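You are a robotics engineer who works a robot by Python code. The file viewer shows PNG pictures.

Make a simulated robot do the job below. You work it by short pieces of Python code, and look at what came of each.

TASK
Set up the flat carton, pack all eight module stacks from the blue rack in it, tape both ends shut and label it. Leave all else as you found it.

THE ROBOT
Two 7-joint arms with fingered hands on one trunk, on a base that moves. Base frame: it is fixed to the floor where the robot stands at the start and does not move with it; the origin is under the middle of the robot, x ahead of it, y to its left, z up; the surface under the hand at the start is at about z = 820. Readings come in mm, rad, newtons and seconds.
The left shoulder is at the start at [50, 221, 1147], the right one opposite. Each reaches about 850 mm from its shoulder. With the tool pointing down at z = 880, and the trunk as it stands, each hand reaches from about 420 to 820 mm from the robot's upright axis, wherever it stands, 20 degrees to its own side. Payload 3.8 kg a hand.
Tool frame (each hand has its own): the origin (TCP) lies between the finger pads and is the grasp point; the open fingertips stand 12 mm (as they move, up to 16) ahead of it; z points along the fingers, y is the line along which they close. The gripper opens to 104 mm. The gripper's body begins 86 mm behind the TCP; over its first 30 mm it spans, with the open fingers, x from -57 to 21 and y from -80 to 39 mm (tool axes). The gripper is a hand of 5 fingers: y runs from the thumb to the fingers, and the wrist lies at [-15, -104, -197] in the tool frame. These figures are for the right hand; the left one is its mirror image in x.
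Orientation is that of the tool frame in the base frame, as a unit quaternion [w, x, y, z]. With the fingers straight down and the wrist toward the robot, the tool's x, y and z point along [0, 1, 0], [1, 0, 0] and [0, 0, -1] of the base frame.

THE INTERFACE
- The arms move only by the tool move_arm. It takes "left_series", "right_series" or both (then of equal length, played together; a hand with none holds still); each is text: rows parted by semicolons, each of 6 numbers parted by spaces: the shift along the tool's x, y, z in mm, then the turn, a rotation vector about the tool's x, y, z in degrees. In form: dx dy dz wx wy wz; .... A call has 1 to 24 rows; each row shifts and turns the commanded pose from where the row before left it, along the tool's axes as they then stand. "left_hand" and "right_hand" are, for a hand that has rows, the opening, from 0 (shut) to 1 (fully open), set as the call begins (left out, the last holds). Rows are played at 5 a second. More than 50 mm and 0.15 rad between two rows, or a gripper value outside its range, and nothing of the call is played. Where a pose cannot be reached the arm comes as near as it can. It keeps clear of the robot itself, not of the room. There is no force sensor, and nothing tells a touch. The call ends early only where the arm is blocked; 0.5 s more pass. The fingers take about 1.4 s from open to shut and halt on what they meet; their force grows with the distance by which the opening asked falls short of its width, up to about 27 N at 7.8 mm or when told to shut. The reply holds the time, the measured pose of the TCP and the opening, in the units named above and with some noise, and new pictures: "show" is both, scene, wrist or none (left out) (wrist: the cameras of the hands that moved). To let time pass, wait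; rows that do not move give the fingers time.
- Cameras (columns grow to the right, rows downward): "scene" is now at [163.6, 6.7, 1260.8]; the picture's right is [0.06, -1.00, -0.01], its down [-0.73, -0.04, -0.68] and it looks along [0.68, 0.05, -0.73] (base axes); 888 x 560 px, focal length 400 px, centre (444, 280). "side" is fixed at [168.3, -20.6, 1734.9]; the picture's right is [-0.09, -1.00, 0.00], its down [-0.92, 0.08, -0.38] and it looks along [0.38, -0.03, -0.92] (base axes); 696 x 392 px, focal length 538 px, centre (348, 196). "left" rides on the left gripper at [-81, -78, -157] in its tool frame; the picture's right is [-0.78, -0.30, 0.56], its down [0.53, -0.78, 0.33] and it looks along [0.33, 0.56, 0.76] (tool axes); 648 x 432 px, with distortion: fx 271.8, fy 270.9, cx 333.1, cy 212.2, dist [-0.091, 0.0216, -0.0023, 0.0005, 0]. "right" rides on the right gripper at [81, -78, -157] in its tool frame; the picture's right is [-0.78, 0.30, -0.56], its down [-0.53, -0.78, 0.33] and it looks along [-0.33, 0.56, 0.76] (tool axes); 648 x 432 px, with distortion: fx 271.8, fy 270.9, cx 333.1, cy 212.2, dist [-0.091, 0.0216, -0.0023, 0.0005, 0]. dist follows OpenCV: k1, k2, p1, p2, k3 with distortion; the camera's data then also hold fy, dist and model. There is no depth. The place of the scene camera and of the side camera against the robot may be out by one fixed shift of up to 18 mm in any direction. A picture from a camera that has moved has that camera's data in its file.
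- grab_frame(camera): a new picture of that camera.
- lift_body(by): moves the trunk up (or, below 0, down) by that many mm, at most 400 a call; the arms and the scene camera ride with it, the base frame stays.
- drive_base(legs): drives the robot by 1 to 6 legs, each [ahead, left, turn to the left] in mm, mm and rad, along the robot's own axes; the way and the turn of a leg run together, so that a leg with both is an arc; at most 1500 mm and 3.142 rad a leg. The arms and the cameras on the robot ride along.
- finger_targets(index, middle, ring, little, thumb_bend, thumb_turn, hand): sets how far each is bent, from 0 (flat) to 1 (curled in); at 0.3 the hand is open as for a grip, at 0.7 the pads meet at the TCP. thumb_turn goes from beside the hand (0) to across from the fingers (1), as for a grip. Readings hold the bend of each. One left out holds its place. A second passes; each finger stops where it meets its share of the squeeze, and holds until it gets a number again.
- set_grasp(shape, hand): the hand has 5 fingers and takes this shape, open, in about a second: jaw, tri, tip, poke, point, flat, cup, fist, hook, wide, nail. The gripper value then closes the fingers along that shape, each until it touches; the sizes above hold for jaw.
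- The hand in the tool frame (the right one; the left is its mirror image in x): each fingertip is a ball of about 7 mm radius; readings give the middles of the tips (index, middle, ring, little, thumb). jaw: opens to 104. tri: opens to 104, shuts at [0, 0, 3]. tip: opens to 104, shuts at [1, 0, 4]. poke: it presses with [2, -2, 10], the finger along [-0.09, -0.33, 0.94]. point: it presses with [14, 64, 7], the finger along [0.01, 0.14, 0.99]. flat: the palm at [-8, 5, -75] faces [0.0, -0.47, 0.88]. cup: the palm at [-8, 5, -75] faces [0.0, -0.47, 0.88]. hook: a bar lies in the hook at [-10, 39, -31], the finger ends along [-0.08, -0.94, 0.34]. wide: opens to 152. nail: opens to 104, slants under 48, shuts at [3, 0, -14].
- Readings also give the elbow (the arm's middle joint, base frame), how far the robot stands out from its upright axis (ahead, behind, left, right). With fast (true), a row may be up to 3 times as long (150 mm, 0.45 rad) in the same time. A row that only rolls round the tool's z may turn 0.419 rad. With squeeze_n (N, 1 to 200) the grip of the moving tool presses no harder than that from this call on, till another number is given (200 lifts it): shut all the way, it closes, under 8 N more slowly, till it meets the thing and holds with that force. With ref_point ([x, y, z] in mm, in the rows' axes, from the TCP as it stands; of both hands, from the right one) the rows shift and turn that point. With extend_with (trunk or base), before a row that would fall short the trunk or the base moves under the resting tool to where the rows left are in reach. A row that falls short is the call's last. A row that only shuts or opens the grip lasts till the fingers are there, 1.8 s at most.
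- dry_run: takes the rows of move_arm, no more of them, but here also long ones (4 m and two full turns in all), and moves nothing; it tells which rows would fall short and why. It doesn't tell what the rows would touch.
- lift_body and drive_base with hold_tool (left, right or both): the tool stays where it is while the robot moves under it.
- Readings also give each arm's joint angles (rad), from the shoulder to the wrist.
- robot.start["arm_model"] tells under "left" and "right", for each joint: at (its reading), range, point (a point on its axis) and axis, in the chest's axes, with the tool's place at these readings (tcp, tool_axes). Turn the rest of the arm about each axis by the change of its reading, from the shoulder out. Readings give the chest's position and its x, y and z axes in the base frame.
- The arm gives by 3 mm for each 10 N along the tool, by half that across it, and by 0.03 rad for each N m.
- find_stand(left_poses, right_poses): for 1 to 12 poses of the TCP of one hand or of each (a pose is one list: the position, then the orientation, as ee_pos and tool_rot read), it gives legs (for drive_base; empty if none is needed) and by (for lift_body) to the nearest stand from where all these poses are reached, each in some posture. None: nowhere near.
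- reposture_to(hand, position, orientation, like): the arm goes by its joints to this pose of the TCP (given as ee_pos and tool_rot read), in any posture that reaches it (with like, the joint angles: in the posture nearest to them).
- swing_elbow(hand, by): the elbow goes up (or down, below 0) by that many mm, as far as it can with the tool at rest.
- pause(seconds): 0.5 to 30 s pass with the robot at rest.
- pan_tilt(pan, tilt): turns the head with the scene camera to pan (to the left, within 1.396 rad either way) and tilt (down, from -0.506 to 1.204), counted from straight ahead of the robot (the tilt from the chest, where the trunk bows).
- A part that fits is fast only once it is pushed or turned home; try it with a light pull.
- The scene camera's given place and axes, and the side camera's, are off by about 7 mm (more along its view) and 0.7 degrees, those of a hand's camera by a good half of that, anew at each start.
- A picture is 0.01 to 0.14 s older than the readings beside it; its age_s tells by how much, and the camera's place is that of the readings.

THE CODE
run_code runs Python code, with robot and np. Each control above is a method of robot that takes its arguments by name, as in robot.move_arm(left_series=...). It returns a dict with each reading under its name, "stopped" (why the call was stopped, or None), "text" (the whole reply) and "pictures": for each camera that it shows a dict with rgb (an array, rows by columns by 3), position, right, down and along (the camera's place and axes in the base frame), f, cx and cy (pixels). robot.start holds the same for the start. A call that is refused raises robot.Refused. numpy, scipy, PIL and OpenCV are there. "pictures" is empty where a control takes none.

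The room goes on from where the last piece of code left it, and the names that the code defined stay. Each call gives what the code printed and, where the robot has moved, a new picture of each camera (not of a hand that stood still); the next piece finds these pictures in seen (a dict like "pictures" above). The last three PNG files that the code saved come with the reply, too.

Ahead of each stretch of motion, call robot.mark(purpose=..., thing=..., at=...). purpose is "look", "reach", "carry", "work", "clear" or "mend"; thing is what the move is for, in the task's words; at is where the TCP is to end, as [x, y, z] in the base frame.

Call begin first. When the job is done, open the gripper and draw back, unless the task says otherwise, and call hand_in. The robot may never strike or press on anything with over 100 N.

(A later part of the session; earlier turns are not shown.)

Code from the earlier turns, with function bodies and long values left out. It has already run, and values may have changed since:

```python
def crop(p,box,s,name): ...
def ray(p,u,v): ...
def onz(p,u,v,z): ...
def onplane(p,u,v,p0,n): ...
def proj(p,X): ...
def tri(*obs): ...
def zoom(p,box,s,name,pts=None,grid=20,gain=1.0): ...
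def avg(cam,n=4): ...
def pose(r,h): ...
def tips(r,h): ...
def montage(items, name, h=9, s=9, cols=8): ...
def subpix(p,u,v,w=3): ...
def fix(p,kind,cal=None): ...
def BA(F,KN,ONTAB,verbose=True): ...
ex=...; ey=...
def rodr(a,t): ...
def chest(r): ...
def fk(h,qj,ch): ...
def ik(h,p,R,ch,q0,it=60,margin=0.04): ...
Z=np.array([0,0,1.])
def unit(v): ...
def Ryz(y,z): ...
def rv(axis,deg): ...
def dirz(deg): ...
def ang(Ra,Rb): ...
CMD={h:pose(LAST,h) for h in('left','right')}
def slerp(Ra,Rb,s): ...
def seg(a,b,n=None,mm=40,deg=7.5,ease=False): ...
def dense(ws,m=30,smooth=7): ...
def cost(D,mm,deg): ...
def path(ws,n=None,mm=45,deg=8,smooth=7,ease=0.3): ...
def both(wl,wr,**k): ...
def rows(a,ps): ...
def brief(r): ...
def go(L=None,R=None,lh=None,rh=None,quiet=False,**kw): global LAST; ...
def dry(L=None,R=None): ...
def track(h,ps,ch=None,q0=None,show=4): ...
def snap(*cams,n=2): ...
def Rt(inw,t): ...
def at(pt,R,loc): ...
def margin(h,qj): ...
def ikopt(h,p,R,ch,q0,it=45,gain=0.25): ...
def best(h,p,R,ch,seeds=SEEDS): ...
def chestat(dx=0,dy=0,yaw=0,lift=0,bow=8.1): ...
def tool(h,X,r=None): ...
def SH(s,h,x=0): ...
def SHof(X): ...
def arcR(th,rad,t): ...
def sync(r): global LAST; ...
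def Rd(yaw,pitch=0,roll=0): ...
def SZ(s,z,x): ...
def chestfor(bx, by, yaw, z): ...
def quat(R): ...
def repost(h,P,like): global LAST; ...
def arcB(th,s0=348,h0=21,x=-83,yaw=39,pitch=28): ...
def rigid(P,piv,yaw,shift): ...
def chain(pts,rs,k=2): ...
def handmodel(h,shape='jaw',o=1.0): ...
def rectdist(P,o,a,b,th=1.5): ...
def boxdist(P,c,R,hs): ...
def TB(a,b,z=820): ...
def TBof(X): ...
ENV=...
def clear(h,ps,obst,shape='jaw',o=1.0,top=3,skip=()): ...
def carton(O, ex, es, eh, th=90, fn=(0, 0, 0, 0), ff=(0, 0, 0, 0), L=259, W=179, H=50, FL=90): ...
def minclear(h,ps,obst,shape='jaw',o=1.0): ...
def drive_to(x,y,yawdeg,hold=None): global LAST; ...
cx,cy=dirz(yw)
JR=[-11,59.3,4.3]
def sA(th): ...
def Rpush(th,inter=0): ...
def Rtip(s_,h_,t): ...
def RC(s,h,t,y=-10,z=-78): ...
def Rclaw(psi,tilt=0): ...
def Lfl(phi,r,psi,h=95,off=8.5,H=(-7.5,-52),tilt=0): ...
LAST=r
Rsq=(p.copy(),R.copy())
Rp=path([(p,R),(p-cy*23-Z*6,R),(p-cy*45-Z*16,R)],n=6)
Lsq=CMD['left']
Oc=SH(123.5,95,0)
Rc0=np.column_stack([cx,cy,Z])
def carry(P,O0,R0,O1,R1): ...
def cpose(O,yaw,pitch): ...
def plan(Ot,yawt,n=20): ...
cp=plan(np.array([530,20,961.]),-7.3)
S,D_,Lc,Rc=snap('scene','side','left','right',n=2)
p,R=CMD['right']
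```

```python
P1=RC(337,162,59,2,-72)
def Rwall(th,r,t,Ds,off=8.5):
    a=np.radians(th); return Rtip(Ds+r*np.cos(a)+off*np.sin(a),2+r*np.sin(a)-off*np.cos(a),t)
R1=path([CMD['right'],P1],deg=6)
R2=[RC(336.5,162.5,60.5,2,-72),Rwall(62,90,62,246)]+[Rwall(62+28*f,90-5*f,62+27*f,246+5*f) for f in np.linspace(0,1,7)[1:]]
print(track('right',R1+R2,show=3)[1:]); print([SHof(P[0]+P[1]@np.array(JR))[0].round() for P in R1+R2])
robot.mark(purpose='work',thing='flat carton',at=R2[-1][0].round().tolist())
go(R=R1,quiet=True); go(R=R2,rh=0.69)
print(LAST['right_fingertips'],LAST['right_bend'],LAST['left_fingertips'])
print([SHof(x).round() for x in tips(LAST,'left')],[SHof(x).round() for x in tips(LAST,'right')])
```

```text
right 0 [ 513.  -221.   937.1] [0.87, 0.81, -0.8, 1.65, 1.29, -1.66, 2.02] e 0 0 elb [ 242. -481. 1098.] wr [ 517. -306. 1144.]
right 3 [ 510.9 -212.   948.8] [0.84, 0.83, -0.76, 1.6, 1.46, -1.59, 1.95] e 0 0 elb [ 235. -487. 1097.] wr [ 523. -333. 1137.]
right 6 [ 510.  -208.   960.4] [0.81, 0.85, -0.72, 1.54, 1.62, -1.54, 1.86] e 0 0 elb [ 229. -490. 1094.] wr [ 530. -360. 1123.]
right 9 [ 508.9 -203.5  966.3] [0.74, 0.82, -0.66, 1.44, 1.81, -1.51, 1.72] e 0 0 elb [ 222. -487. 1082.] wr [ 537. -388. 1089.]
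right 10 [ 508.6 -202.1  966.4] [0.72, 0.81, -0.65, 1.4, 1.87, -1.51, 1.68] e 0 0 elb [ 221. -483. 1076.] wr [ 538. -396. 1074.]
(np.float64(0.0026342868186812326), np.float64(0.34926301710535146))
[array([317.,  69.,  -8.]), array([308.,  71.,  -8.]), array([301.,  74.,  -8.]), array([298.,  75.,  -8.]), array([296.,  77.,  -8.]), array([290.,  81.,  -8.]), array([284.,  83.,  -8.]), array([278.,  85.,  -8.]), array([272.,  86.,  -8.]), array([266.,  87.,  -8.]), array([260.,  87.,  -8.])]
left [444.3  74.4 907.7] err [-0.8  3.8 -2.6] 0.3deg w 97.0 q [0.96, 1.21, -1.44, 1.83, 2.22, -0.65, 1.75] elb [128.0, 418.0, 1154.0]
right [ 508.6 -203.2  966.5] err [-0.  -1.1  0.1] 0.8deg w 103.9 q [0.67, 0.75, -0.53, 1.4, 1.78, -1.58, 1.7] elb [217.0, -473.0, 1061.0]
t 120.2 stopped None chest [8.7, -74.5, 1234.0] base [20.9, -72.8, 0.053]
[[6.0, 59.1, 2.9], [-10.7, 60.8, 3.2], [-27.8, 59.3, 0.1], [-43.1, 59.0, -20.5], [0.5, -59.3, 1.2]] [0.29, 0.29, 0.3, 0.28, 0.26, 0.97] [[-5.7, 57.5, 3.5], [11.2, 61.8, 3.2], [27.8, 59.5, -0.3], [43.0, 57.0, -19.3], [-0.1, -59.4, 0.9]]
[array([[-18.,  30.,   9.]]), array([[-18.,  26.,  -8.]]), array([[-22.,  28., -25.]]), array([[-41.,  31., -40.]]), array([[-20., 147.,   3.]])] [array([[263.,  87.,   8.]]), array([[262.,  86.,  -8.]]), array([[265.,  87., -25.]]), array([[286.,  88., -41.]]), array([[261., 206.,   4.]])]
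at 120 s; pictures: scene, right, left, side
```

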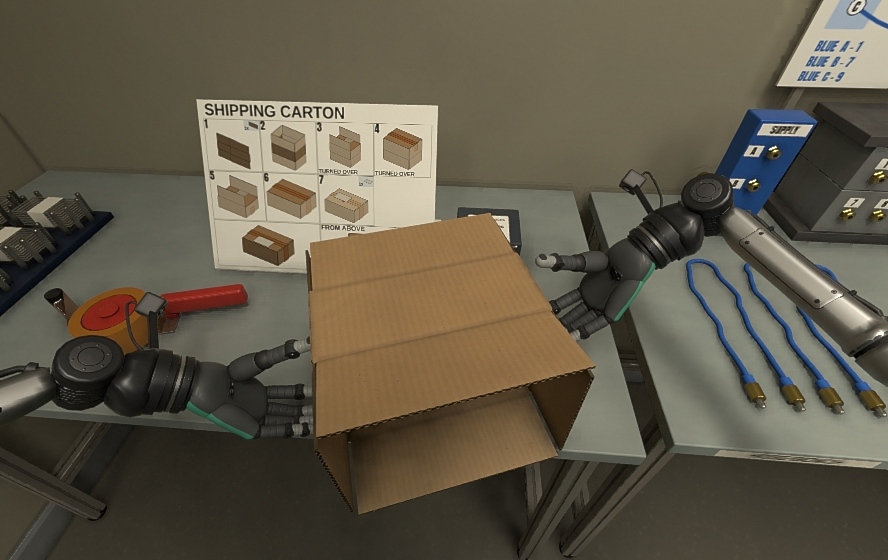

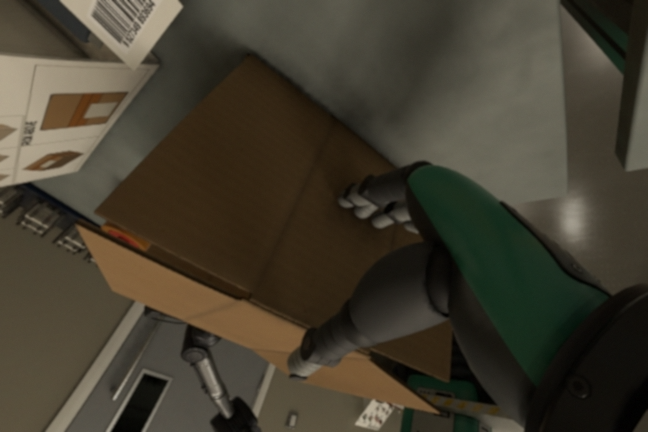

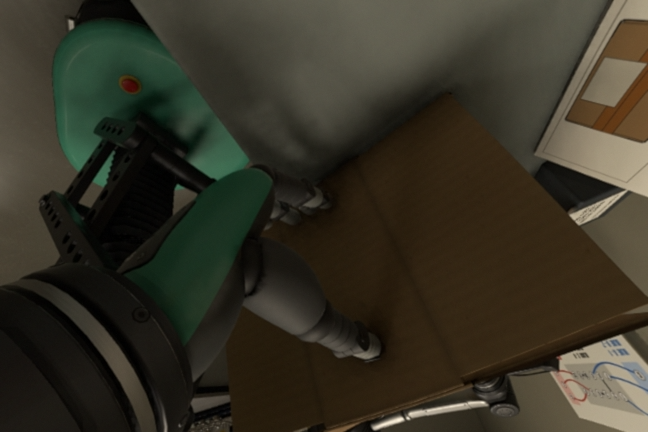

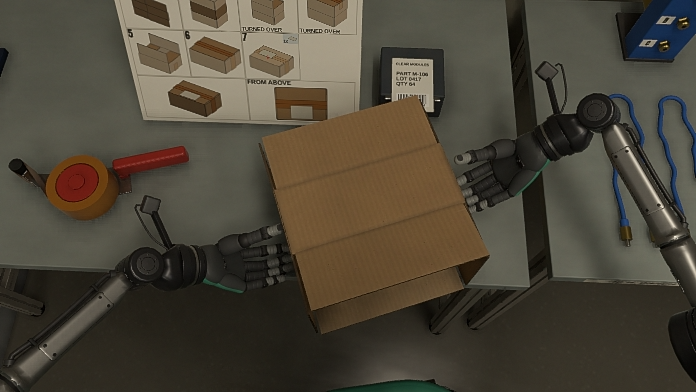

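```python
Lsq=(CMD['left'][0].copy(),CMD['left'][1].copy()); Rsq=(CMD['right'][0].copy(),CMD['right'][1].copy())
def Lshear(d):
    a=np.radians(d); return (Lsq[0]-cy*(262*(1-np.cos(a))+min(d,8)/8*1.5+1.5*d/40)+Z*262*np.sin(a),Lsq[1])
ds=[2,6,11,17,23,29,34,37,38]
Lp=[Lshear(d) for d in ds]
print(track('left',Lp,show=4)[1:])
robot.mark(purpose='work',thing='flat carton',at=Lp[-1][0].round().tolist())
go(L=Lp)
print(LAST['right_fingertips'],LAST['left_fingertips'])
```

```text
left 0 [445.2  70.  919.4] [0.97, 1.21, -1.42, 1.85, 2.2, -0.66, 1.79] e 0 0 elb [ 128.  417. 1155.] wr [ 386.  259. 1024.]
left 4 [ 450.4   48.1 1012.7] [1.12, 1.26, -1.35, 2.01, 2.1, -0.75, 2.09] e 0 0 elb [ 127.  423. 1181.] wr [ 391.  237. 1117.]
left 8 [ 458.4   13.7 1071.6] [1.24, 1.2, -1.3, 2.06, 2.01, -0.8, 2.33] e 0 0 elb [ 149.  416. 1188.] wr [ 399.  202. 1176.]
(np.float64(0.0026744077573465793), np.float64(0.4507883236959449))
left [ 457.2   18.3 1069.9] err [-1.2  4.6 -1.7] 0.2deg w 100.4 q [1.31, 1.21, -1.38, 2.06, 2.04, -0.79, 2.32] elb [148.0, 419.0, 1198.0]
right [ 508.3 -201.9  965.3] err [-0.3  0.2 -1.1] 0.7deg w 100.5 q [0.67, 0.75, -0.53, 1.4, 1.78, -1.58, 1.7] elb [220.0, -472.0, 1061.0]
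t 122.8 stopped None chest [8.9, -74.1, 1233.5] base [20.8, -72.7, 0.053]
[[6.0, 59.1, 2.9], [-10.7, 60.8, 3.2], [-27.8, 59.3, 0.1], [-42.9, 58.8, -20.1], [0.5, -59.3, 1.2]] [[-5.7, 57.5, 3.5], [10.2, 57.9, 3.9], [27.8, 59.5, -0.3], [43.0, 57.0, -19.3], [0.6, -59.5, 2.4]]
at 123 s; pictures: scene, right, left, side
```

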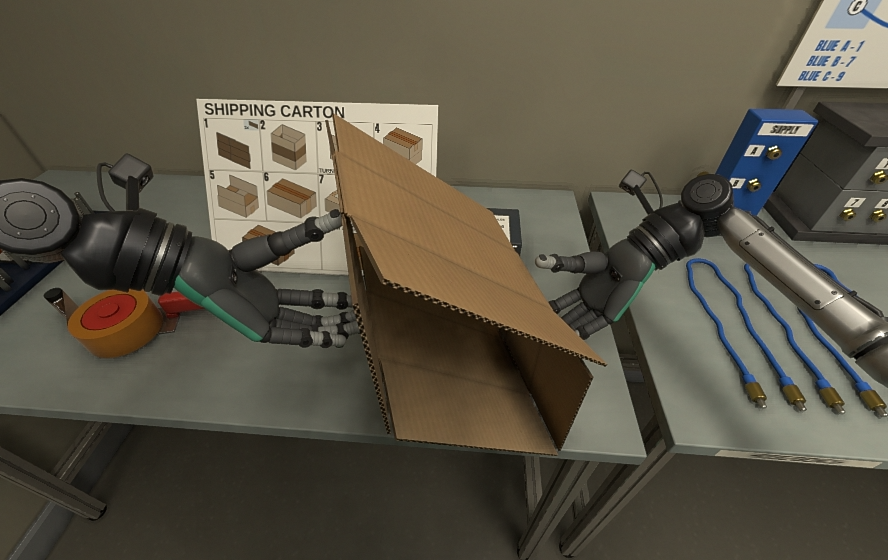

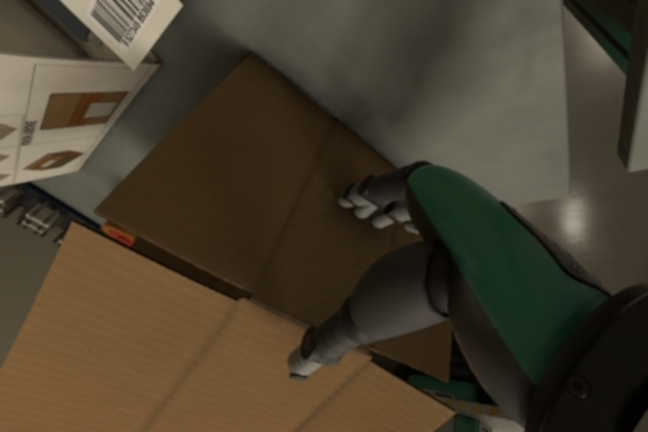

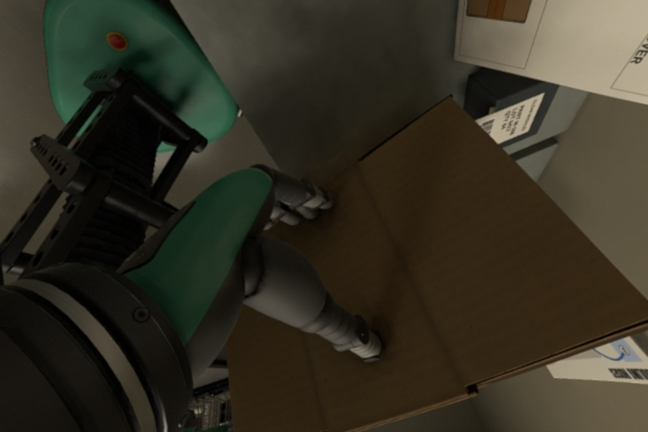

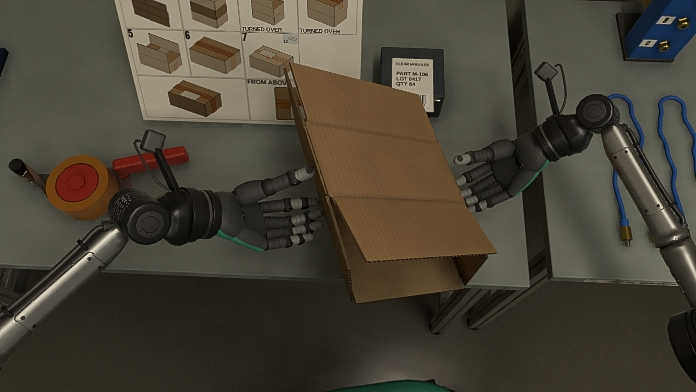

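```python
print({k:(v[0],[np.round(x,1).tolist() for x in v[1:]]) for k,v in ENV.items()})
ENV['label']=('rect',np.array([679,-128,896.]),np.array([-9,-77,0.]),np.array([113,-16,0.]))
def cpts(ob,n=7):
    P=[]
    for k,(t,o,a,b) in ob.items():
        for i in np.linspace(0,1,n):
            for j in np.linspace(0,1,n): P.append(o+a*i+b*j)
    return np.array(P)
def pclear(Ps,obst,top=4):
    res={}
    for i,P in enumerate(Ps):
        for k,ob in obst.items():
            d=(boxdist(P,*ob[1:]) if ob[0]=='box' else rectdist(P,*ob[1:])).min()
            if k not in res or d<res[k][0]: res[k]=(round(float(d)),i)
    print('clear:',sorted([(v,k) for k,v in res.items()])[:top])
Oc=SH(122,94,0)
P0=cpts(carton(SH(-9,1.5,0),cx,-cy,Z,90,fn=(0,0,11,0),L=262,W=184))
Ot=np.array([530,20,961.]); yawt=-7.3
ws=[cpose(Oc,13.1,0),cpose(Oc+[-14,8,35],11,4),cpose([478,-25,1000],3,40),cpose([510,8,1005],-5,72),cpose(Ot+[0,0,18],yawt,89),cpose(Ot+[0,0,4],yawt,90)]
cp=path(ws,mm=25,deg=6.5); print(len(cp))
Ps=[c[0]+(P0-Oc)@(c[1]@Rc0.T).T for c in cp]
pclear(Ps,ENV,6); print([round(P[:,2].min()-820) for P in Ps])
Lg=(Lsq[0]-cy*1.5,Lsq[1]); Rg=(Rsq[0]+cy*1.0,Rsq[1])
Lp=[carry(Lg,Oc,Rc0,*c) for c in cp]; Rp=[carry(Rg,Oc,Rc0,*c) for c in cp]
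Lback=[Lshear(d) for d in (37,34,29,23,17,11,6,2)]+[Lg]
print(track('left',Lback+Lp,show=8)[1:]); print(track('right',Rp,show=6)[1:])
clear('left',Lp,ENV); clear('right',Rp,ENV)
```

```text
{'table': ('box', [[757.3, 291.7, 805.0], [[1.0, 0.1, 0.0], [-0.1, 1.0, 0.0], [0.0, 0.0, 1.0]], [319.0, 675.0, 15.0]]), 'table2': ('box', [[590.0, -1012.6, 805.0], [[1.0, 0.1, 0.0], [-0.1, 1.0, 0.0], [0.0, 0.0, 1.0]], [299.0, 600.0, 15.0]]), 'sign': ('rect', [[689.0, -70.1, 825.3], [54.4, 417.4, -1.4], [162.5, -17.1, 255.5]]), 'disp': ('box', [[763.7, -176.9, 858.0], [[1.0, 0.1, 0.0], [-0.1, 1.0, 0.0], [0.0, 0.0, 1.0]], [75.0, 60.0, 38.0]]), 'gunh': ('box', [[634.5, 311.0, 851.0], [[1.0, -0.1, 0.0], [0.1, 1.0, 0.0], [0.0, 0.0, 1.0]], [12.0, 65.0, 17.0]]), 'roll': ('box', [[593, 432, 850], [[1.0, 0.0, 0.0], [0.0, 1.0, 0.0], [0.0, 0.0, 1.0]], [57.0, 57.0, 30.0]]), 'roller': ('box', [[630, 535, 850], [[1.0, 0.0, 0.0], [0.0, 1.0, 0.0], [0.0, 0.0, 1.0]], [20.0, 20.0, 30.0]]), 'rack': ('box', [[748.1, 817.2, 855.0], [[1.0, 0.1, 0.0], [-0.1, 1.0, 0.0], [0.0, 0.0, 1.0]], [210.0, 150.0, 35.0]])}
18
clear: [((4, 17), 'table'), ((36, 3), 'label'), ((51, 3), 'disp'), ((72, 0), 'sign'), ((106, 17), 'gunh'), ((161, 0), 'table2')]
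[12, 22, 22, 18, 15, 14, 15, 17, 16, 14, 13, 15, 18, 21, 19, 17, 14, 4]
left 0 [ 457.7   16.4 1068. ] [1.3, 1.21, -1.37, 2.06, 2.04, -0.78, 2.31] e 0 0 elb [ 148.  418. 1193.] wr [ 398.  205. 1172.]
left 8 [445.4  69.2 910.3] [0.93, 1.19, -1.39, 1.83, 2.19, -0.66, 1.78] e 0 0 elb [ 129.  415. 1148.] wr [ 386.  258. 1015.]
left 16 [472.9 110.5 994.6] [0.78, 1.32, -1.09, 1.88, 2.35, -0.58, 1.07] e 0 0 elb [  97.  429. 1165.] wr [ 385.  303. 1068.]
left 24 [542.5 152.2 990.6] [0.5, 0.83, -0.53, 1.29, 2.5, -0.97, -0.02] e 0 0 elb [ 137.  359. 1053.] wr [460. 360. 988.]
left 26 [551.2 156.2 968. ] [0.52, 0.68, -0.44, 1.09, 2.45, -1.11, -0.2] e 0 0 elb [ 155.  329. 1032.] wr [473. 365. 953.]
(np.float64(0.006943977185670961), np.float64(0.31107944727328274))
right 0 [ 499.2 -198.7  980.7] [0.62, 0.79, -0.5, 1.5, 1.81, -1.53, 1.74] e 0 0 elb [ 207. -483. 1063.] wr [ 523. -394. 1088.]
right 6 [ 460.9 -173.8 1035.2] [0.2, 1.0, -0.24, 2.05, 1.73, -0.99, 1.65] e 0 0 elb [ 124. -532. 1074.] wr [ 409. -374. 1121.]
right 12 [ 448.9 -133.1 1028. ] [-0.13, 0.88, -0.21, 2.25, 1.25, -0.41, 1.4] e 0 0 elb [  64. -513. 1037.] wr [ 331. -321. 1057.]
right 17 [ 460.3 -112.   968. ] [0.23, 1.0, -0.87, 2.0, 1.19, 0.29, 1.15] e 0 0 elb [ 120. -524. 1060.] wr [ 328. -292.  953.]
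(np.float64(0.09129470971344827), np.float64(0.26578662011255094))
left clear: [((32, 'ring', 0), 'table'), ((39, 'wrist', 17), 'roll'), ((61, 'palm', 17), 'gunh')]
right clear: [((79, 'wrist', 17), 'table'), ((106, 'wrist', 17), 'table2'), ((148, 'idx', 0), 'label')]
at 123 s; pictures: none, as the robot has not moved
```

```python
robot.mark(purpose='work',thing='flat carton',at=Lg[0].round().tolist())
go(L=[CMD['left']]*6+Lback,R=[CMD['right']]*6+path([CMD['right'],Rg],n=len(Lback)))
print(dry(Lp,Rp))
```

```text
left [443.8  74.3 906.8] err [-1.6  5.1 -3.5] 0.2deg w 98.0 q [1.0, 1.21, -1.47, 1.84, 2.24, -0.64, 1.74] elb [128.0, 420.0, 1153.0]
right [ 508.5 -203.1  966.6] err [ 0.1 -1.9  0.2] 0.9deg w 99.4 q [0.67, 0.75, -0.53, 1.4, 1.78, -1.58, 1.7] elb [219.0, -473.0, 1060.0]
t 126.3 stopped None chest [9.0, -72.6, 1232.5] base [20.9, -72.8, 0.053]
every row is in reach
left fingertips at the last pose, as now bent (base frame): [[606.0, 150.0, 973.0], [610.0, 148.0, 956.0], [608.0, 152.0, 939.0], [608.0, 171.0, 924.0], [491.0, 165.0, 967.0]]
right fingertips at the last pose, as now bent (base frame): [[518.0, -116.0, 973.0], [519.0, -115.0, 956.0], [519.0, -119.0, 939.0], [514.0, -139.0, 924.0], [401.0, -101.0, 967.0]]
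None
at 126 s; pictures: scene, left, side
```

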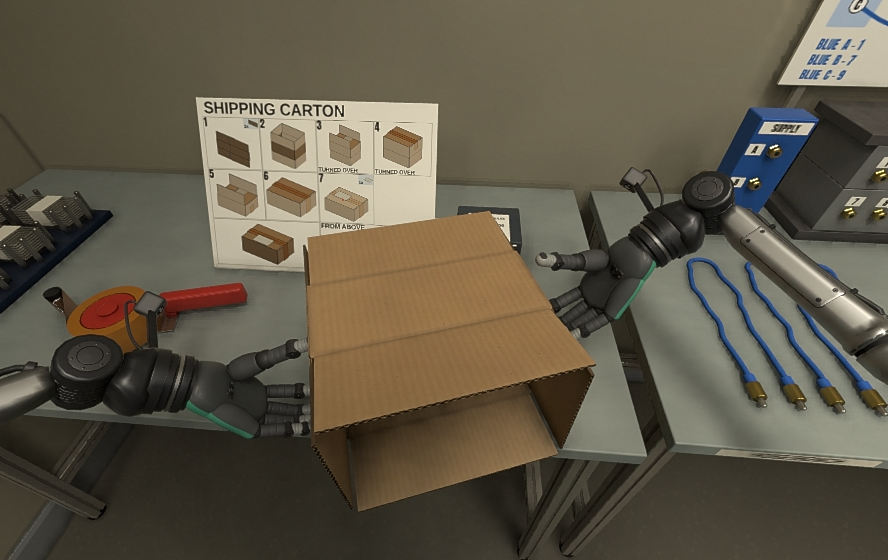

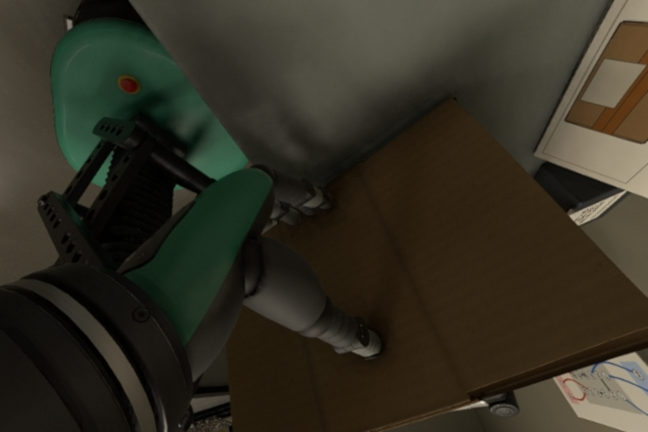

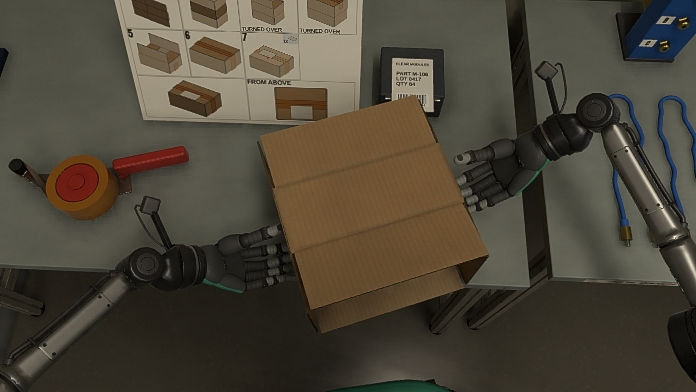

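```python
robot.mark(purpose='carry',thing='flat carton',at=Lp[-1][0].round().tolist())
go(L=Lp,R=Rp)
print(LAST['right_fingertips'],LAST['left_fingertips'])
```

```text
left [549.8 162.4 966.8] err [-1.4  6.2 -1.2] 0.6deg w 93.3 q [0.51, 0.68, -0.43, 1.09, 2.45, -1.11, -0.2] elb [153.0, 332.0, 1030.0]
right [ 460.1 -113.8  966.7] err [-0.2 -1.8 -1.3] 1.0deg w 100.0 q [0.14, 0.97, -0.77, 2.01, 1.14, 0.24, 1.16] elb [107.0, -519.0, 1049.0]
t 130.4 stopped None chest [9.4, -73.2, 1233.7] base [20.8, -72.7, 0.053]
[[6.0, 59.1, 2.9], [-11.0, 59.1, 3.8], [-27.8, 59.3, 0.1], [-42.9, 58.8, -20.1], [-0.4, -59.9, 0.6]] [[-5.7, 57.5, 3.5], [9.6, 57.4, 3.6], [27.8, 59.5, -0.3], [43.0, 57.0, -19.3], [0.9, -58.1, 0.3]]
at 131 s; pictures: scene, right, left, side
```

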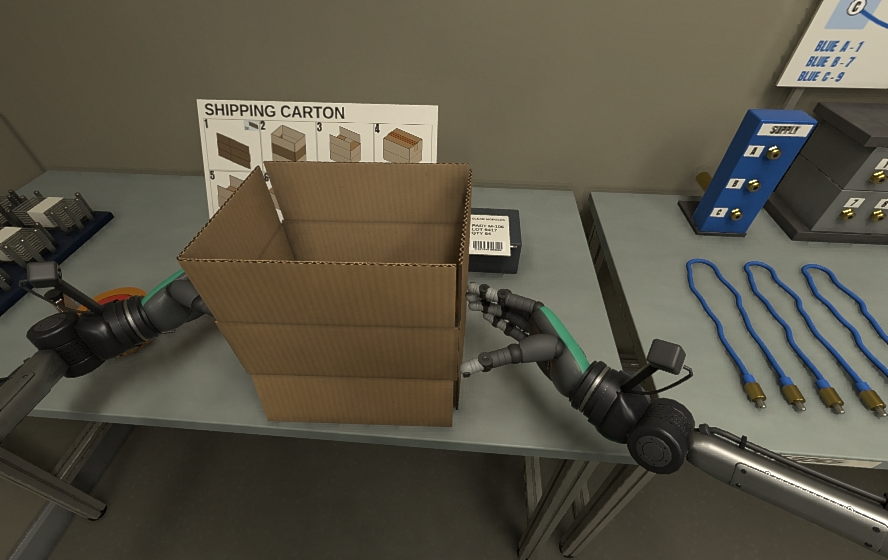

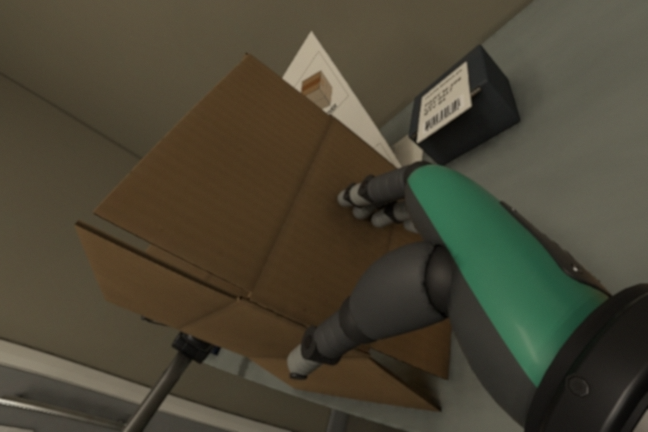

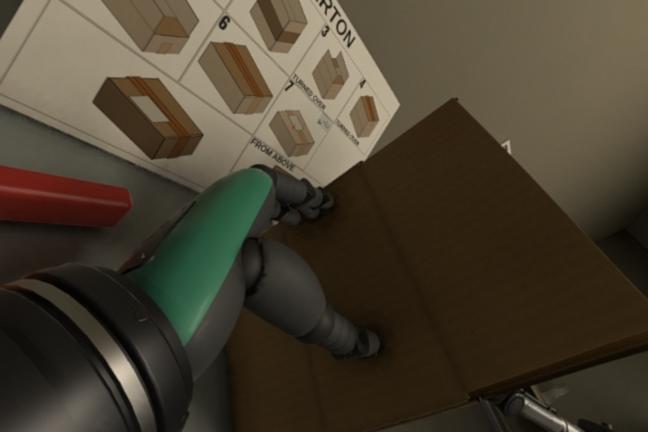

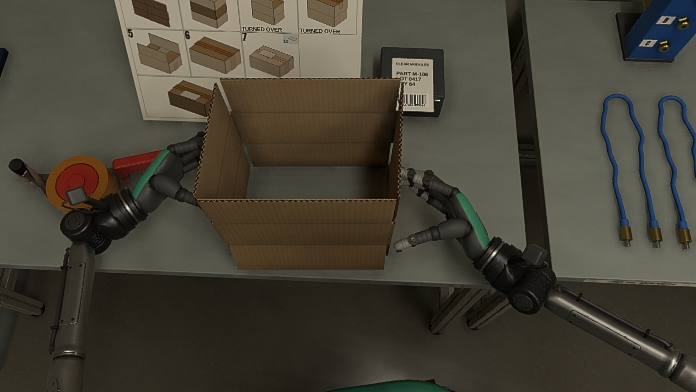

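```python
S,D_,Lc,Rc=snap('scene','side','left','right',n=2)
zoom(S,(160,140,500,440),3.2,'/tmp/a.png')
zoom(D_,(180,60,430,290),4,'/tmp/b.png')
```

```text
at 134 s; pictures: a.png, b.png
```

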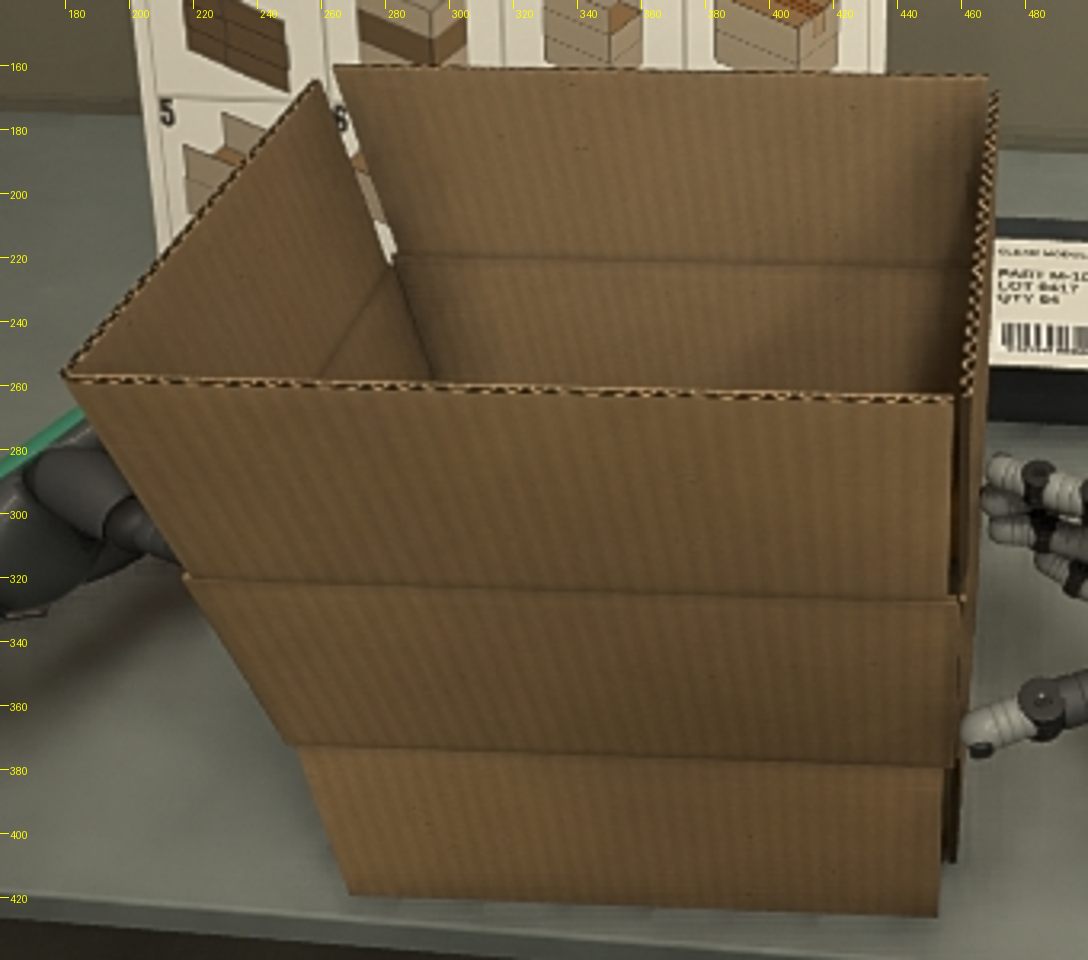

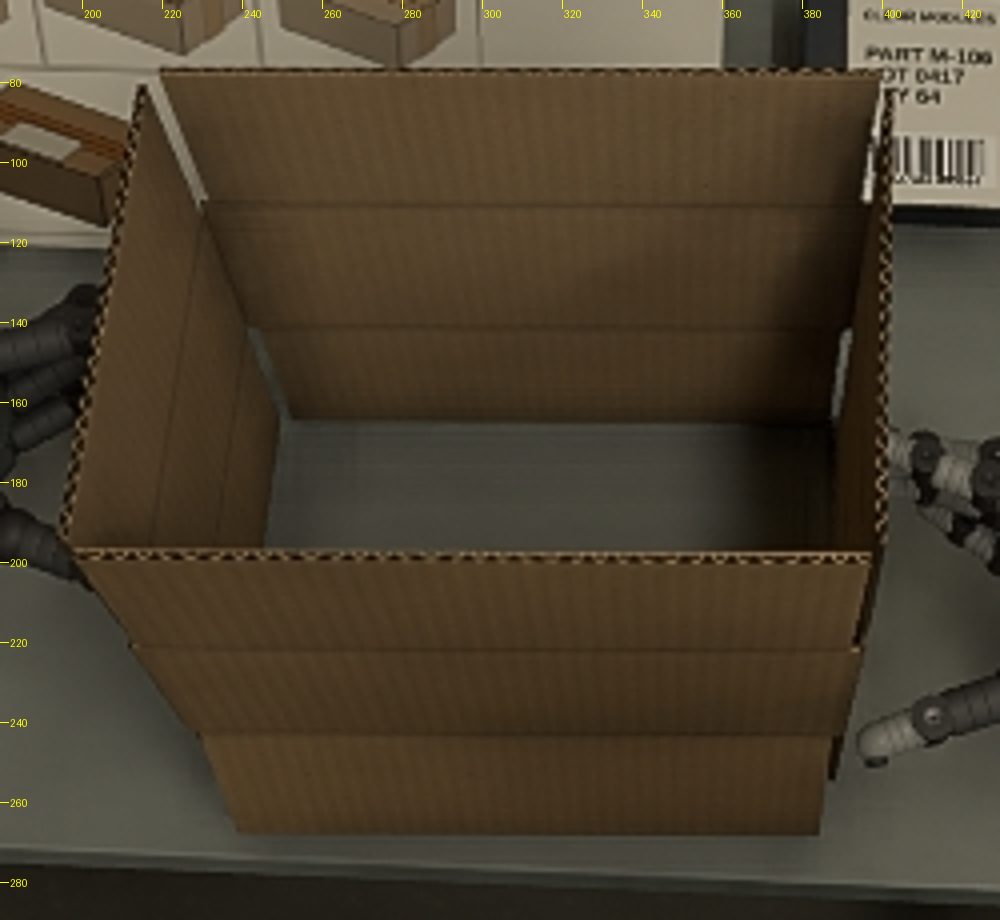

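```python
def zp(box,s,x,y): return (box[0]+x/s-.5, box[1]+y/s-.5)
def T2(pa,ba,sa,pb,bb,sb,items):
    out={}
    for nm,a,b in items:
        X,e=tri((pa,*zp(ba,sa,*a)),(pb,*zp(bb,sb,*b))); out[nm]=X; print(nm,X.round(1),e,np.round(TBof(X),1))
    return out
o=T2(S,(160,140),3.2,D_,(180,60),4,[('nearflap L',(64,378),(74,554)),('nearflap R',(953,399),(871,559)),('farflap L',(334,66),(160,70)),('farflap R',(989,75),(881,72)),('leftflap far',(318,81),(143,87)),('rightflap far',(996,92),(888,90)),('hinge up L',(186,577),(133,647)),('hinge up R',(957,601),(858,650)),('hinge lo L',(290,744),(200,735)),('hinge lo R',(950,768),(840,737)),('foot L',(350,894),(238,832)),('foot R',(937,917),(819,835)),('foot Rs',(955,862),(834,779))])
```

```text
nearflap L [ 444.5  160.3 1102.3] [0.1, 0.1] [[  25.5  504.9 1102.3]]
nearflap R [ 421.9  -92.7 1102.8] [0.5, 0.5] [[  35.2  251.  1102.8]]
farflap L [ 626.6  134.2 1102.8] [0.4, 0.4] [[ 209.4  502.2 1102.8]]
farflap R [ 604.1 -118.2 1103.5] [1.2, 1.2] [[ 219.3  248.9 1103.5]]
leftflap far [ 623.2  141.  1098.4] [0.6, 0.6] [[ 205.1  508.4 1098.4]]
rightflap far [ 599.7 -120.6 1098.7] [1.2, 1.2] [[ 215.2  246.  1098.7]]
hinge up L [ 446.1  162.5 1012. ] [0.2, 0.2] [[  26.8  507.3 1012. ]]
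hinge up R [ 424.   -95.8 1010.8] [0.5, 0.5] [[  37.8  248.2 1010.8]]
hinge lo L [442.5 158.6 916.7] [0.5, 0.5] [[ 23.7 502.9 916.7]]
hinge lo R [422.9 -95.6 910.9] [0.1, 0.1] [[ 36.6 248.3 910.9]]
foot L [428.5 161.4 821.9] [0.4, 0.4] [[  9.5 503.9 821.9]]
foot R [407.2 -90.7 819.7] [0.4, 0.4] [[ 20.4 251.1 819.7]]
foot Rs [ 431.7 -100.   820. ] [0.3, 0.3] [[ 45.9 245.  820. ]]
at 134 s; pictures: none, as the robot has not moved
```

```python
(pl,Rl),(pr,Rr)=CMD['left'],CMD['right']; Lup,Rup=(pl-Z*2,Rl),(pr-Z*2,Rr)
Lp=[Lup]+path([Lup,(Lup[0]-Rl[:,2]*22,Rl)],n=5); Rp=[Rup]+path([Rup,(Rup[0]-Rr[:,2]*22,Rr)],n=5)
robot.mark(purpose='clear',thing='flat carton',at=Rp[-1][0].round().tolist())
go(L=Lp,R=Rp)
```

```text
left [553.2 181.9 966.2] err [-0.8  3.9  0.2] 0.4deg w 96.7 q [0.55, 0.68, -0.42, 1.01, 2.45, -1.17, -0.22] elb [161.0, 328.0, 1037.0]
right [ 457.  -132.1  964.6] err [-0.1  1.6 -1.4] 0.5deg w 100.5 q [0.18, 1.06, -0.84, 2.0, 1.08, 0.32, 1.29] elb [114.0, -533.0, 1072.0]
t 135.9 stopped None chest [9.6, -73.3, 1233.6] base [20.8, -72.7, 0.053]
at 136 s; pictures: scene, right, left, side
```

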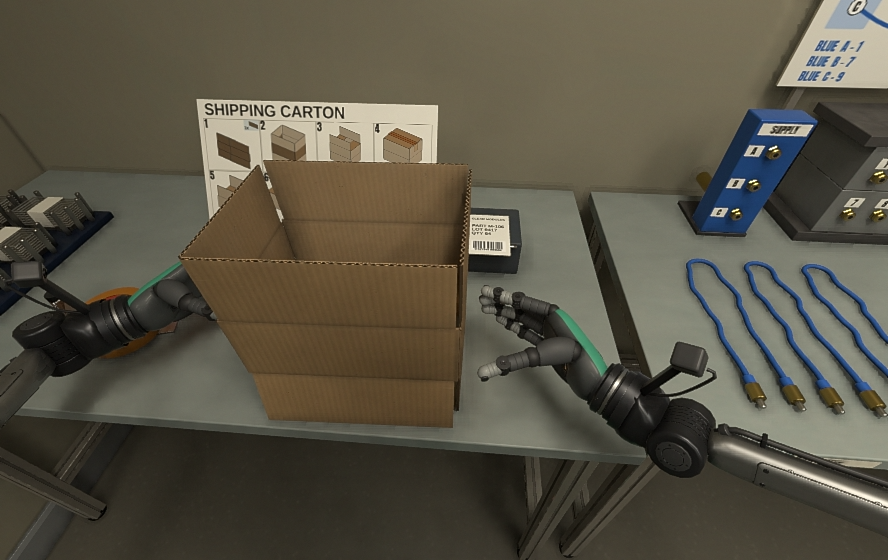

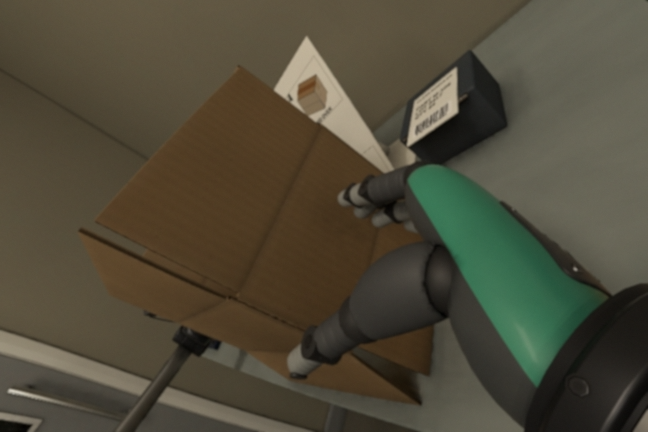

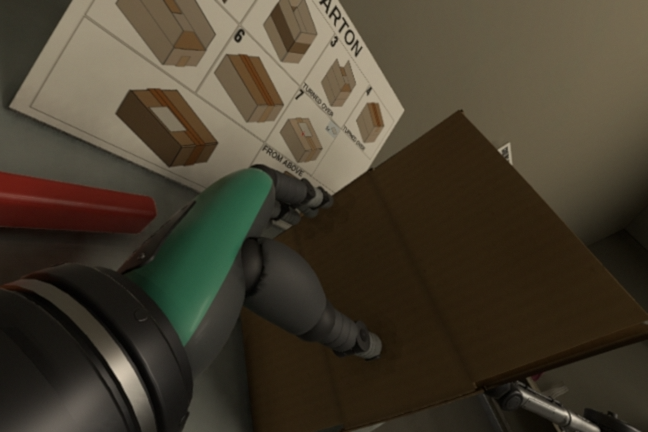

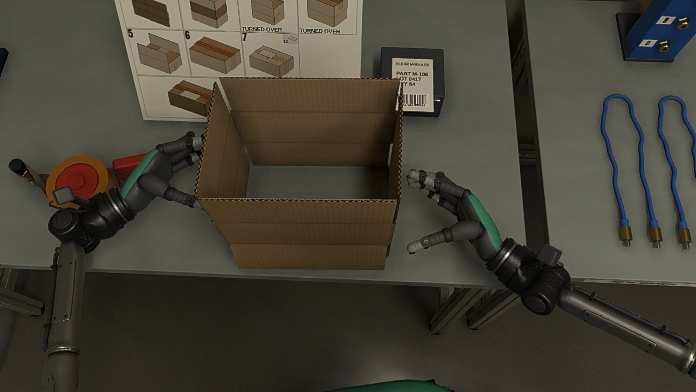

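```python
S,D_=snap('scene','side',n=2)
zoom(S,(160,140,500,440),3.2,'/tmp/a.png')
zoom(D_,(180,60,430,290),4,'/tmp/b.png')
print(LAST['left_ee_pos'],CMD['left'][0],LAST['right_ee_pos'],CMD['right'][0])
```

```text
[553.2, 181.9, 966.2] [554. 178. 966.] [457.0, -132.1, 964.6] [ 457.1 -133.7  966. ]
at 139 s; pictures: a.png, b.png
```

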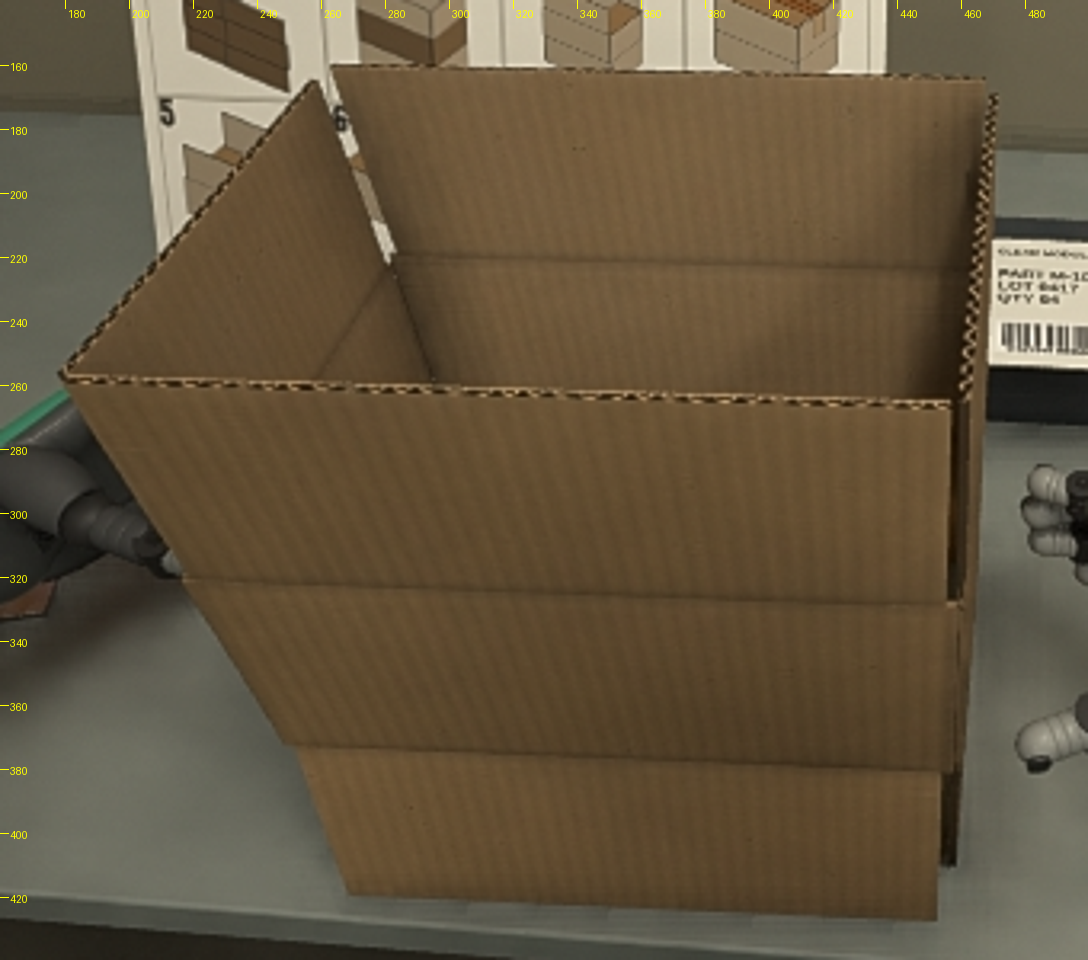

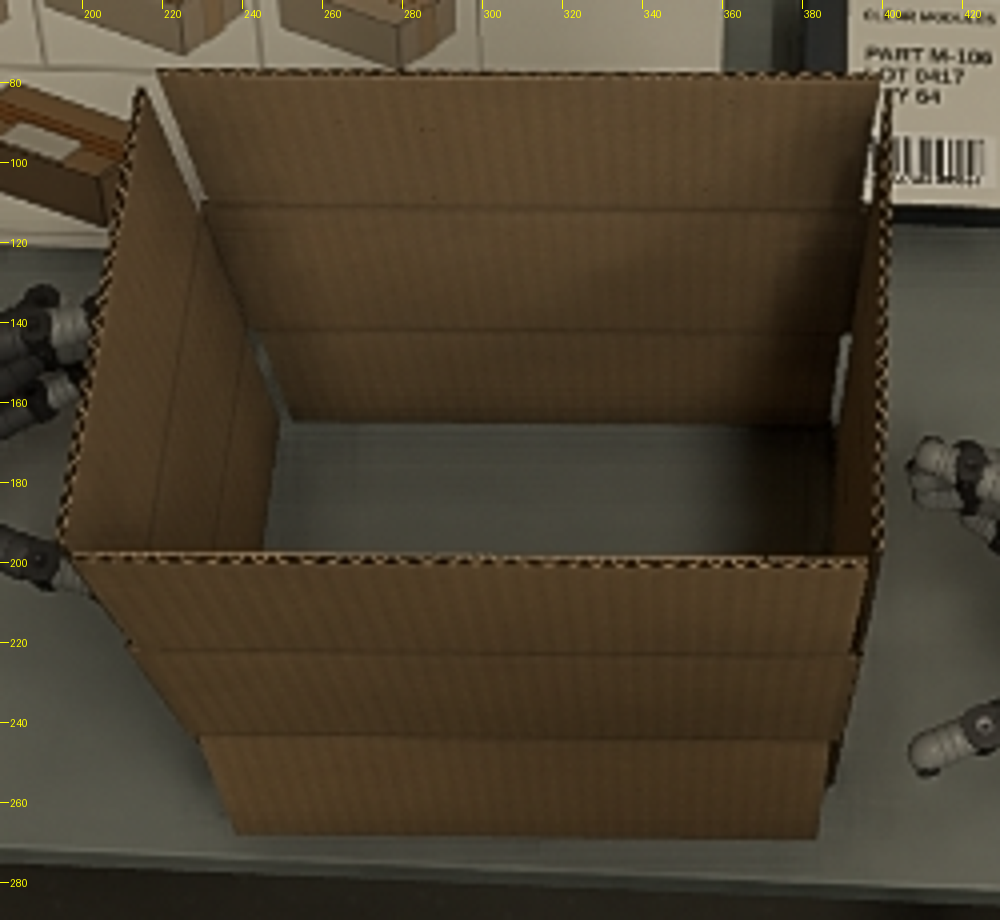

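```python
o=T2(S,(160,140),3.2,D_,(180,60),4,[('nl',(61,378),(71,555)),('nr',(950,404),(867,565)),('fl',(331,66),(157,71)),('fr',(986,77),(879,76)),('lf',(315,82),(141,89)),('rf',(994,95),(887,92)),('ln',(64,372),(63,541)),('rn',(964,398),(877,553))])
CMD['left']=(CMD['left'][0]+np.array([-0.6,3.2,0]),CMD['left'][1])
def setC(c,yaw):
    global Cc,Cy,ex,ey
    Cc=np.array([c[0],c[1],0.]); Cy=yaw; ex,ey=dirz(yaw)
def UC(a,b,z): return Cc+ex*a+ey*b+Z*z
def UCof(X): X=np.array(X)-Cc; return np.stack([X@ex,X@ey,X@Z],-1)
c=np.mean([o[k] for k in('nl','nr','fl','fr')],0); e=o['nl']-o['nr']+o['fl']-o['fr']; setC(c,np.degrees(np.arctan2(-e[0],e[1]))); print(Cc,Cy)
for k in o: print(k,UCof(o[k]).round(1))
def box_up(zmid,top=(0,0,0,0),bot=(0,0,0,0)):
    # flaps (far, right, near, left), degrees outward
    return carton(UC(92,131,zmid),Z,-ey,-ex,90,fn=bot,ff=top,L=262,W=184)
def Rside(sg,pitch,yaw=0):
    # sg=+1 left hand (stands at +b), tool z inward and pitched down, thumb toward the robot
    p=np.radians(pitch); return rv(Z,-sg*yaw)@Ryz(ex,-sg*ey*np.cos(p)-Z*np.sin(p))
def onflap(h,R,H,d,n,r,ref,o=0.15,gap=1.5,shape='jaw',FL=90):
    # hand with orientation R touching the flap (hinge point H, direction d, outer normal n); ref digit at r
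    S_,N_=handmodel(h,shape,o); p=H+d*r+n*9-R@np.array(ref,float); W=p+S_[:,:3]@R.T-H
    rr=W@d; over=np.maximum(np.maximum(rr-FL,-rr),0); m=over<S_[:,3]
    hgt=(W@n)[m]-np.sqrt(S_[m,3]**2-over[m]**2); j=hgt.argmin()
    return (p+n*(gap-hgt[j]),R),np.array(N_)[m][j]
def shortfl(h,phi,r,pitch,zh,gap=1.5,a=12,yaw=0):
    sg=1 if h=='left' else -1; f=np.radians(phi)
    return onflap(h,Rside(sg,pitch,yaw),UC(a,sg*131,zh),Z*np.cos(f)-sg*ey*np.sin(f),sg*ey*np.cos(f)+Z*np.sin(f),r,[27*sg,15,0],gap=gap)
ZH=1008
phis=[0,8,18,30,43,56,69,82,94,105,114,120,123]
plans={}
for h in('left','right'):
    arc=[shortfl(h,f,58+4*f/123,18+42*f/123,ZH,a=22) for f in phis]; print([a[1] for a in arc])
    arc=[a[0] for a in arc]
    pre=path([CMD[h],shortfl(h,0,30,12,ZH,gap=24,a=22)[0],shortfl(h,0,57,17,ZH,gap=12,a=22)[0],arc[0]],n=6)
    plans[h]=pre+arc[1:]
    print(track(h,plans[h],show=6)[1:])
    clear(h,plans[h],{k:v for k,v in {**box_up(960),**ENV}.items() if k not in('ABf','CDf')},o=0.15,top=4)
print(UCof(plans['left'][-1][0]),UCof(plans['right'][-1][0]))
dry(plans['left'],plans['right'])
```

```text
nl [ 444.3  161.1 1102.5] [0.0, 0.0] [[  25.2  505.7 1102.5]]
nr [ 420.   -91.4 1102.7] [0.7, 0.7] [[  33.2  252.1 1102.7]]
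fl [ 626.1  135.2 1103. ] [0.5, 0.5] [[ 208.8  503.1 1103. ]]
fr [ 602.5 -117.1 1103.6] [1.0, 1.0] [[ 217.4  249.8 1103.6]]
lf [ 622.3  141.8 1098.5] [0.5, 0.5] [[ 204.2  509.1 1098.5]]
rf [ 599.8 -120.1 1097.4] [1.0, 1.0] [[ 215.2  246.5 1097.4]]
ln [ 450.9  164.7 1099.2] [0.1, 0.1] [[  31.3  510.  1099.2]]
rn [ 424.7  -95.5 1100.5] [0.9, 0.9] [[  38.4  248.6 1100.5]]
[523.2  22.    0. ] -5.422911970594788
nl [ -91.7  131.1 1102.5]
nr [ -92.  -122.6 1102.7]
fl [  91.7  122.5 1103. ]
fr [  92.  -130.9 1103.6]
lf [  87.3  128.6 1098.5]
rf [  89.6 -134.2 1097.4]
ln [ -85.5  135.2 1099.2]
rn [ -86.9 -126.3 1100.5]
[np.str_('idx'), np.str_('idx'), np.str_('idx'), np.str_('thumb'), np.str_('mid'), np.str_('ring'), np.str_('ring'), np.str_('ring'), np.str_('lit'), np.str_('lit'), np.str_('lit'), np.str_('lit'), np.str_('lit')]
left 0 [552.  182.5 984.7] [0.53, 0.72, -0.39, 1.11, 2.41, -1.14, -0.15] e 0 0 elb [ 153.  341. 1041.] wr [472. 391. 978.]
left 6 [ 542.8  153.8 1093.7] [0.58, 0.97, -0.38, 1.61, 2.08, -0.93, 0.29] e 0 0 elb [ 134.  391. 1094.] wr [ 457.  353. 1149.]
left 12 [ 535.2   73.8 1043.9] [0.79, 0.97, -0.69, 1.86, 1.44, -0.88, 0.69] e 0 0 elb [ 162.  386. 1111.] wr [ 445.  231. 1175.]
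left 17 [ 534.6   67.2 1002.4] [0.85, 0.92, -0.82, 1.9, 1.15, -0.97, 0.79] e 0 0 elb [ 177.  377. 1109.] wr [ 441.  188. 1166.]
(np.float64(0.0041329381116455574), np.float64(0.45514482864194283))
left clear: [((3, 'wrist', 17), 'BCf'), ((11, 'lit', 17), 'AB'), ((34, 'ring', 17), 'DA'), ((34, 'ring', 17), 'DAf')]
[np.str_('idx'), np.str_('idx'), np.str_('idx'), np.str_('thumb'), np.str_('mid'), np.str_('ring'), np.str_('ring'), np.str_('ring'), np.str_('lit'), np.str_('lit'), np.str_('lit'), np.str_('lit'), np.str_('lit')]
right 0 [ 467.5 -135.9  983.9] [0.2, 1.09, -0.79, 2.04, 1.12, 0.25, 1.28] e 0 0 elb [ 117. -538. 1082.] wr [ 337. -318.  976.]
right 6 [ 517.6 -111.2 1093.7] [0.45, 0.94, -0.5, 2.17, 0.96, -0.58, 1.45] e 0 0 elb [ 167. -514. 1071.] wr [ 396. -290. 1149.]
right 12 [ 525.2  -31.2 1043.9] [0.78, 0.61, -0.81, 2.06, 0.6, -1.13, 1.48] e 0 0 elb [ 249. -431. 1054.] wr [ 407. -169. 1175.]
right 17 [ 525.8  -24.6 1002.4] [0.87, 0.52, -0.95, 1.97, 0.51, -1.3, 1.43] e 0 0 elb [ 272. -405. 1061.] wr [ 411. -126. 1166.]
(np.float64(0.0033447359204482247), np.float64(0.34786211826148117))
right clear: [((3, 'wrist', 17), 'BCf'), ((11, 'lit', 17), 'CD'), ((34, 'ring', 17), 'DA'), ((34, 'ring', 17), 'DAf')]
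[   7.    46.1 1002.4] [   7.   -46.1 1002.4]
every row is in reach
left fingertips at the last pose, as now bent (base frame): [[590.0, 56.0, 1002.0], [594.0, 70.0, 993.0], [595.0, 86.0, 988.0], [595.0, 109.0, 997.0], [474.0, 72.0, 1001.0]]
right fingertips at the last pose, as now bent (base frame): [[584.0, -22.0, 1001.0], [584.0, -36.0, 992.0], [583.0, -53.0, 987.0], [578.0, -75.0, 997.0], [465.0, -17.0, 1000.0]]
at 141 s; pictures: scene, side
```

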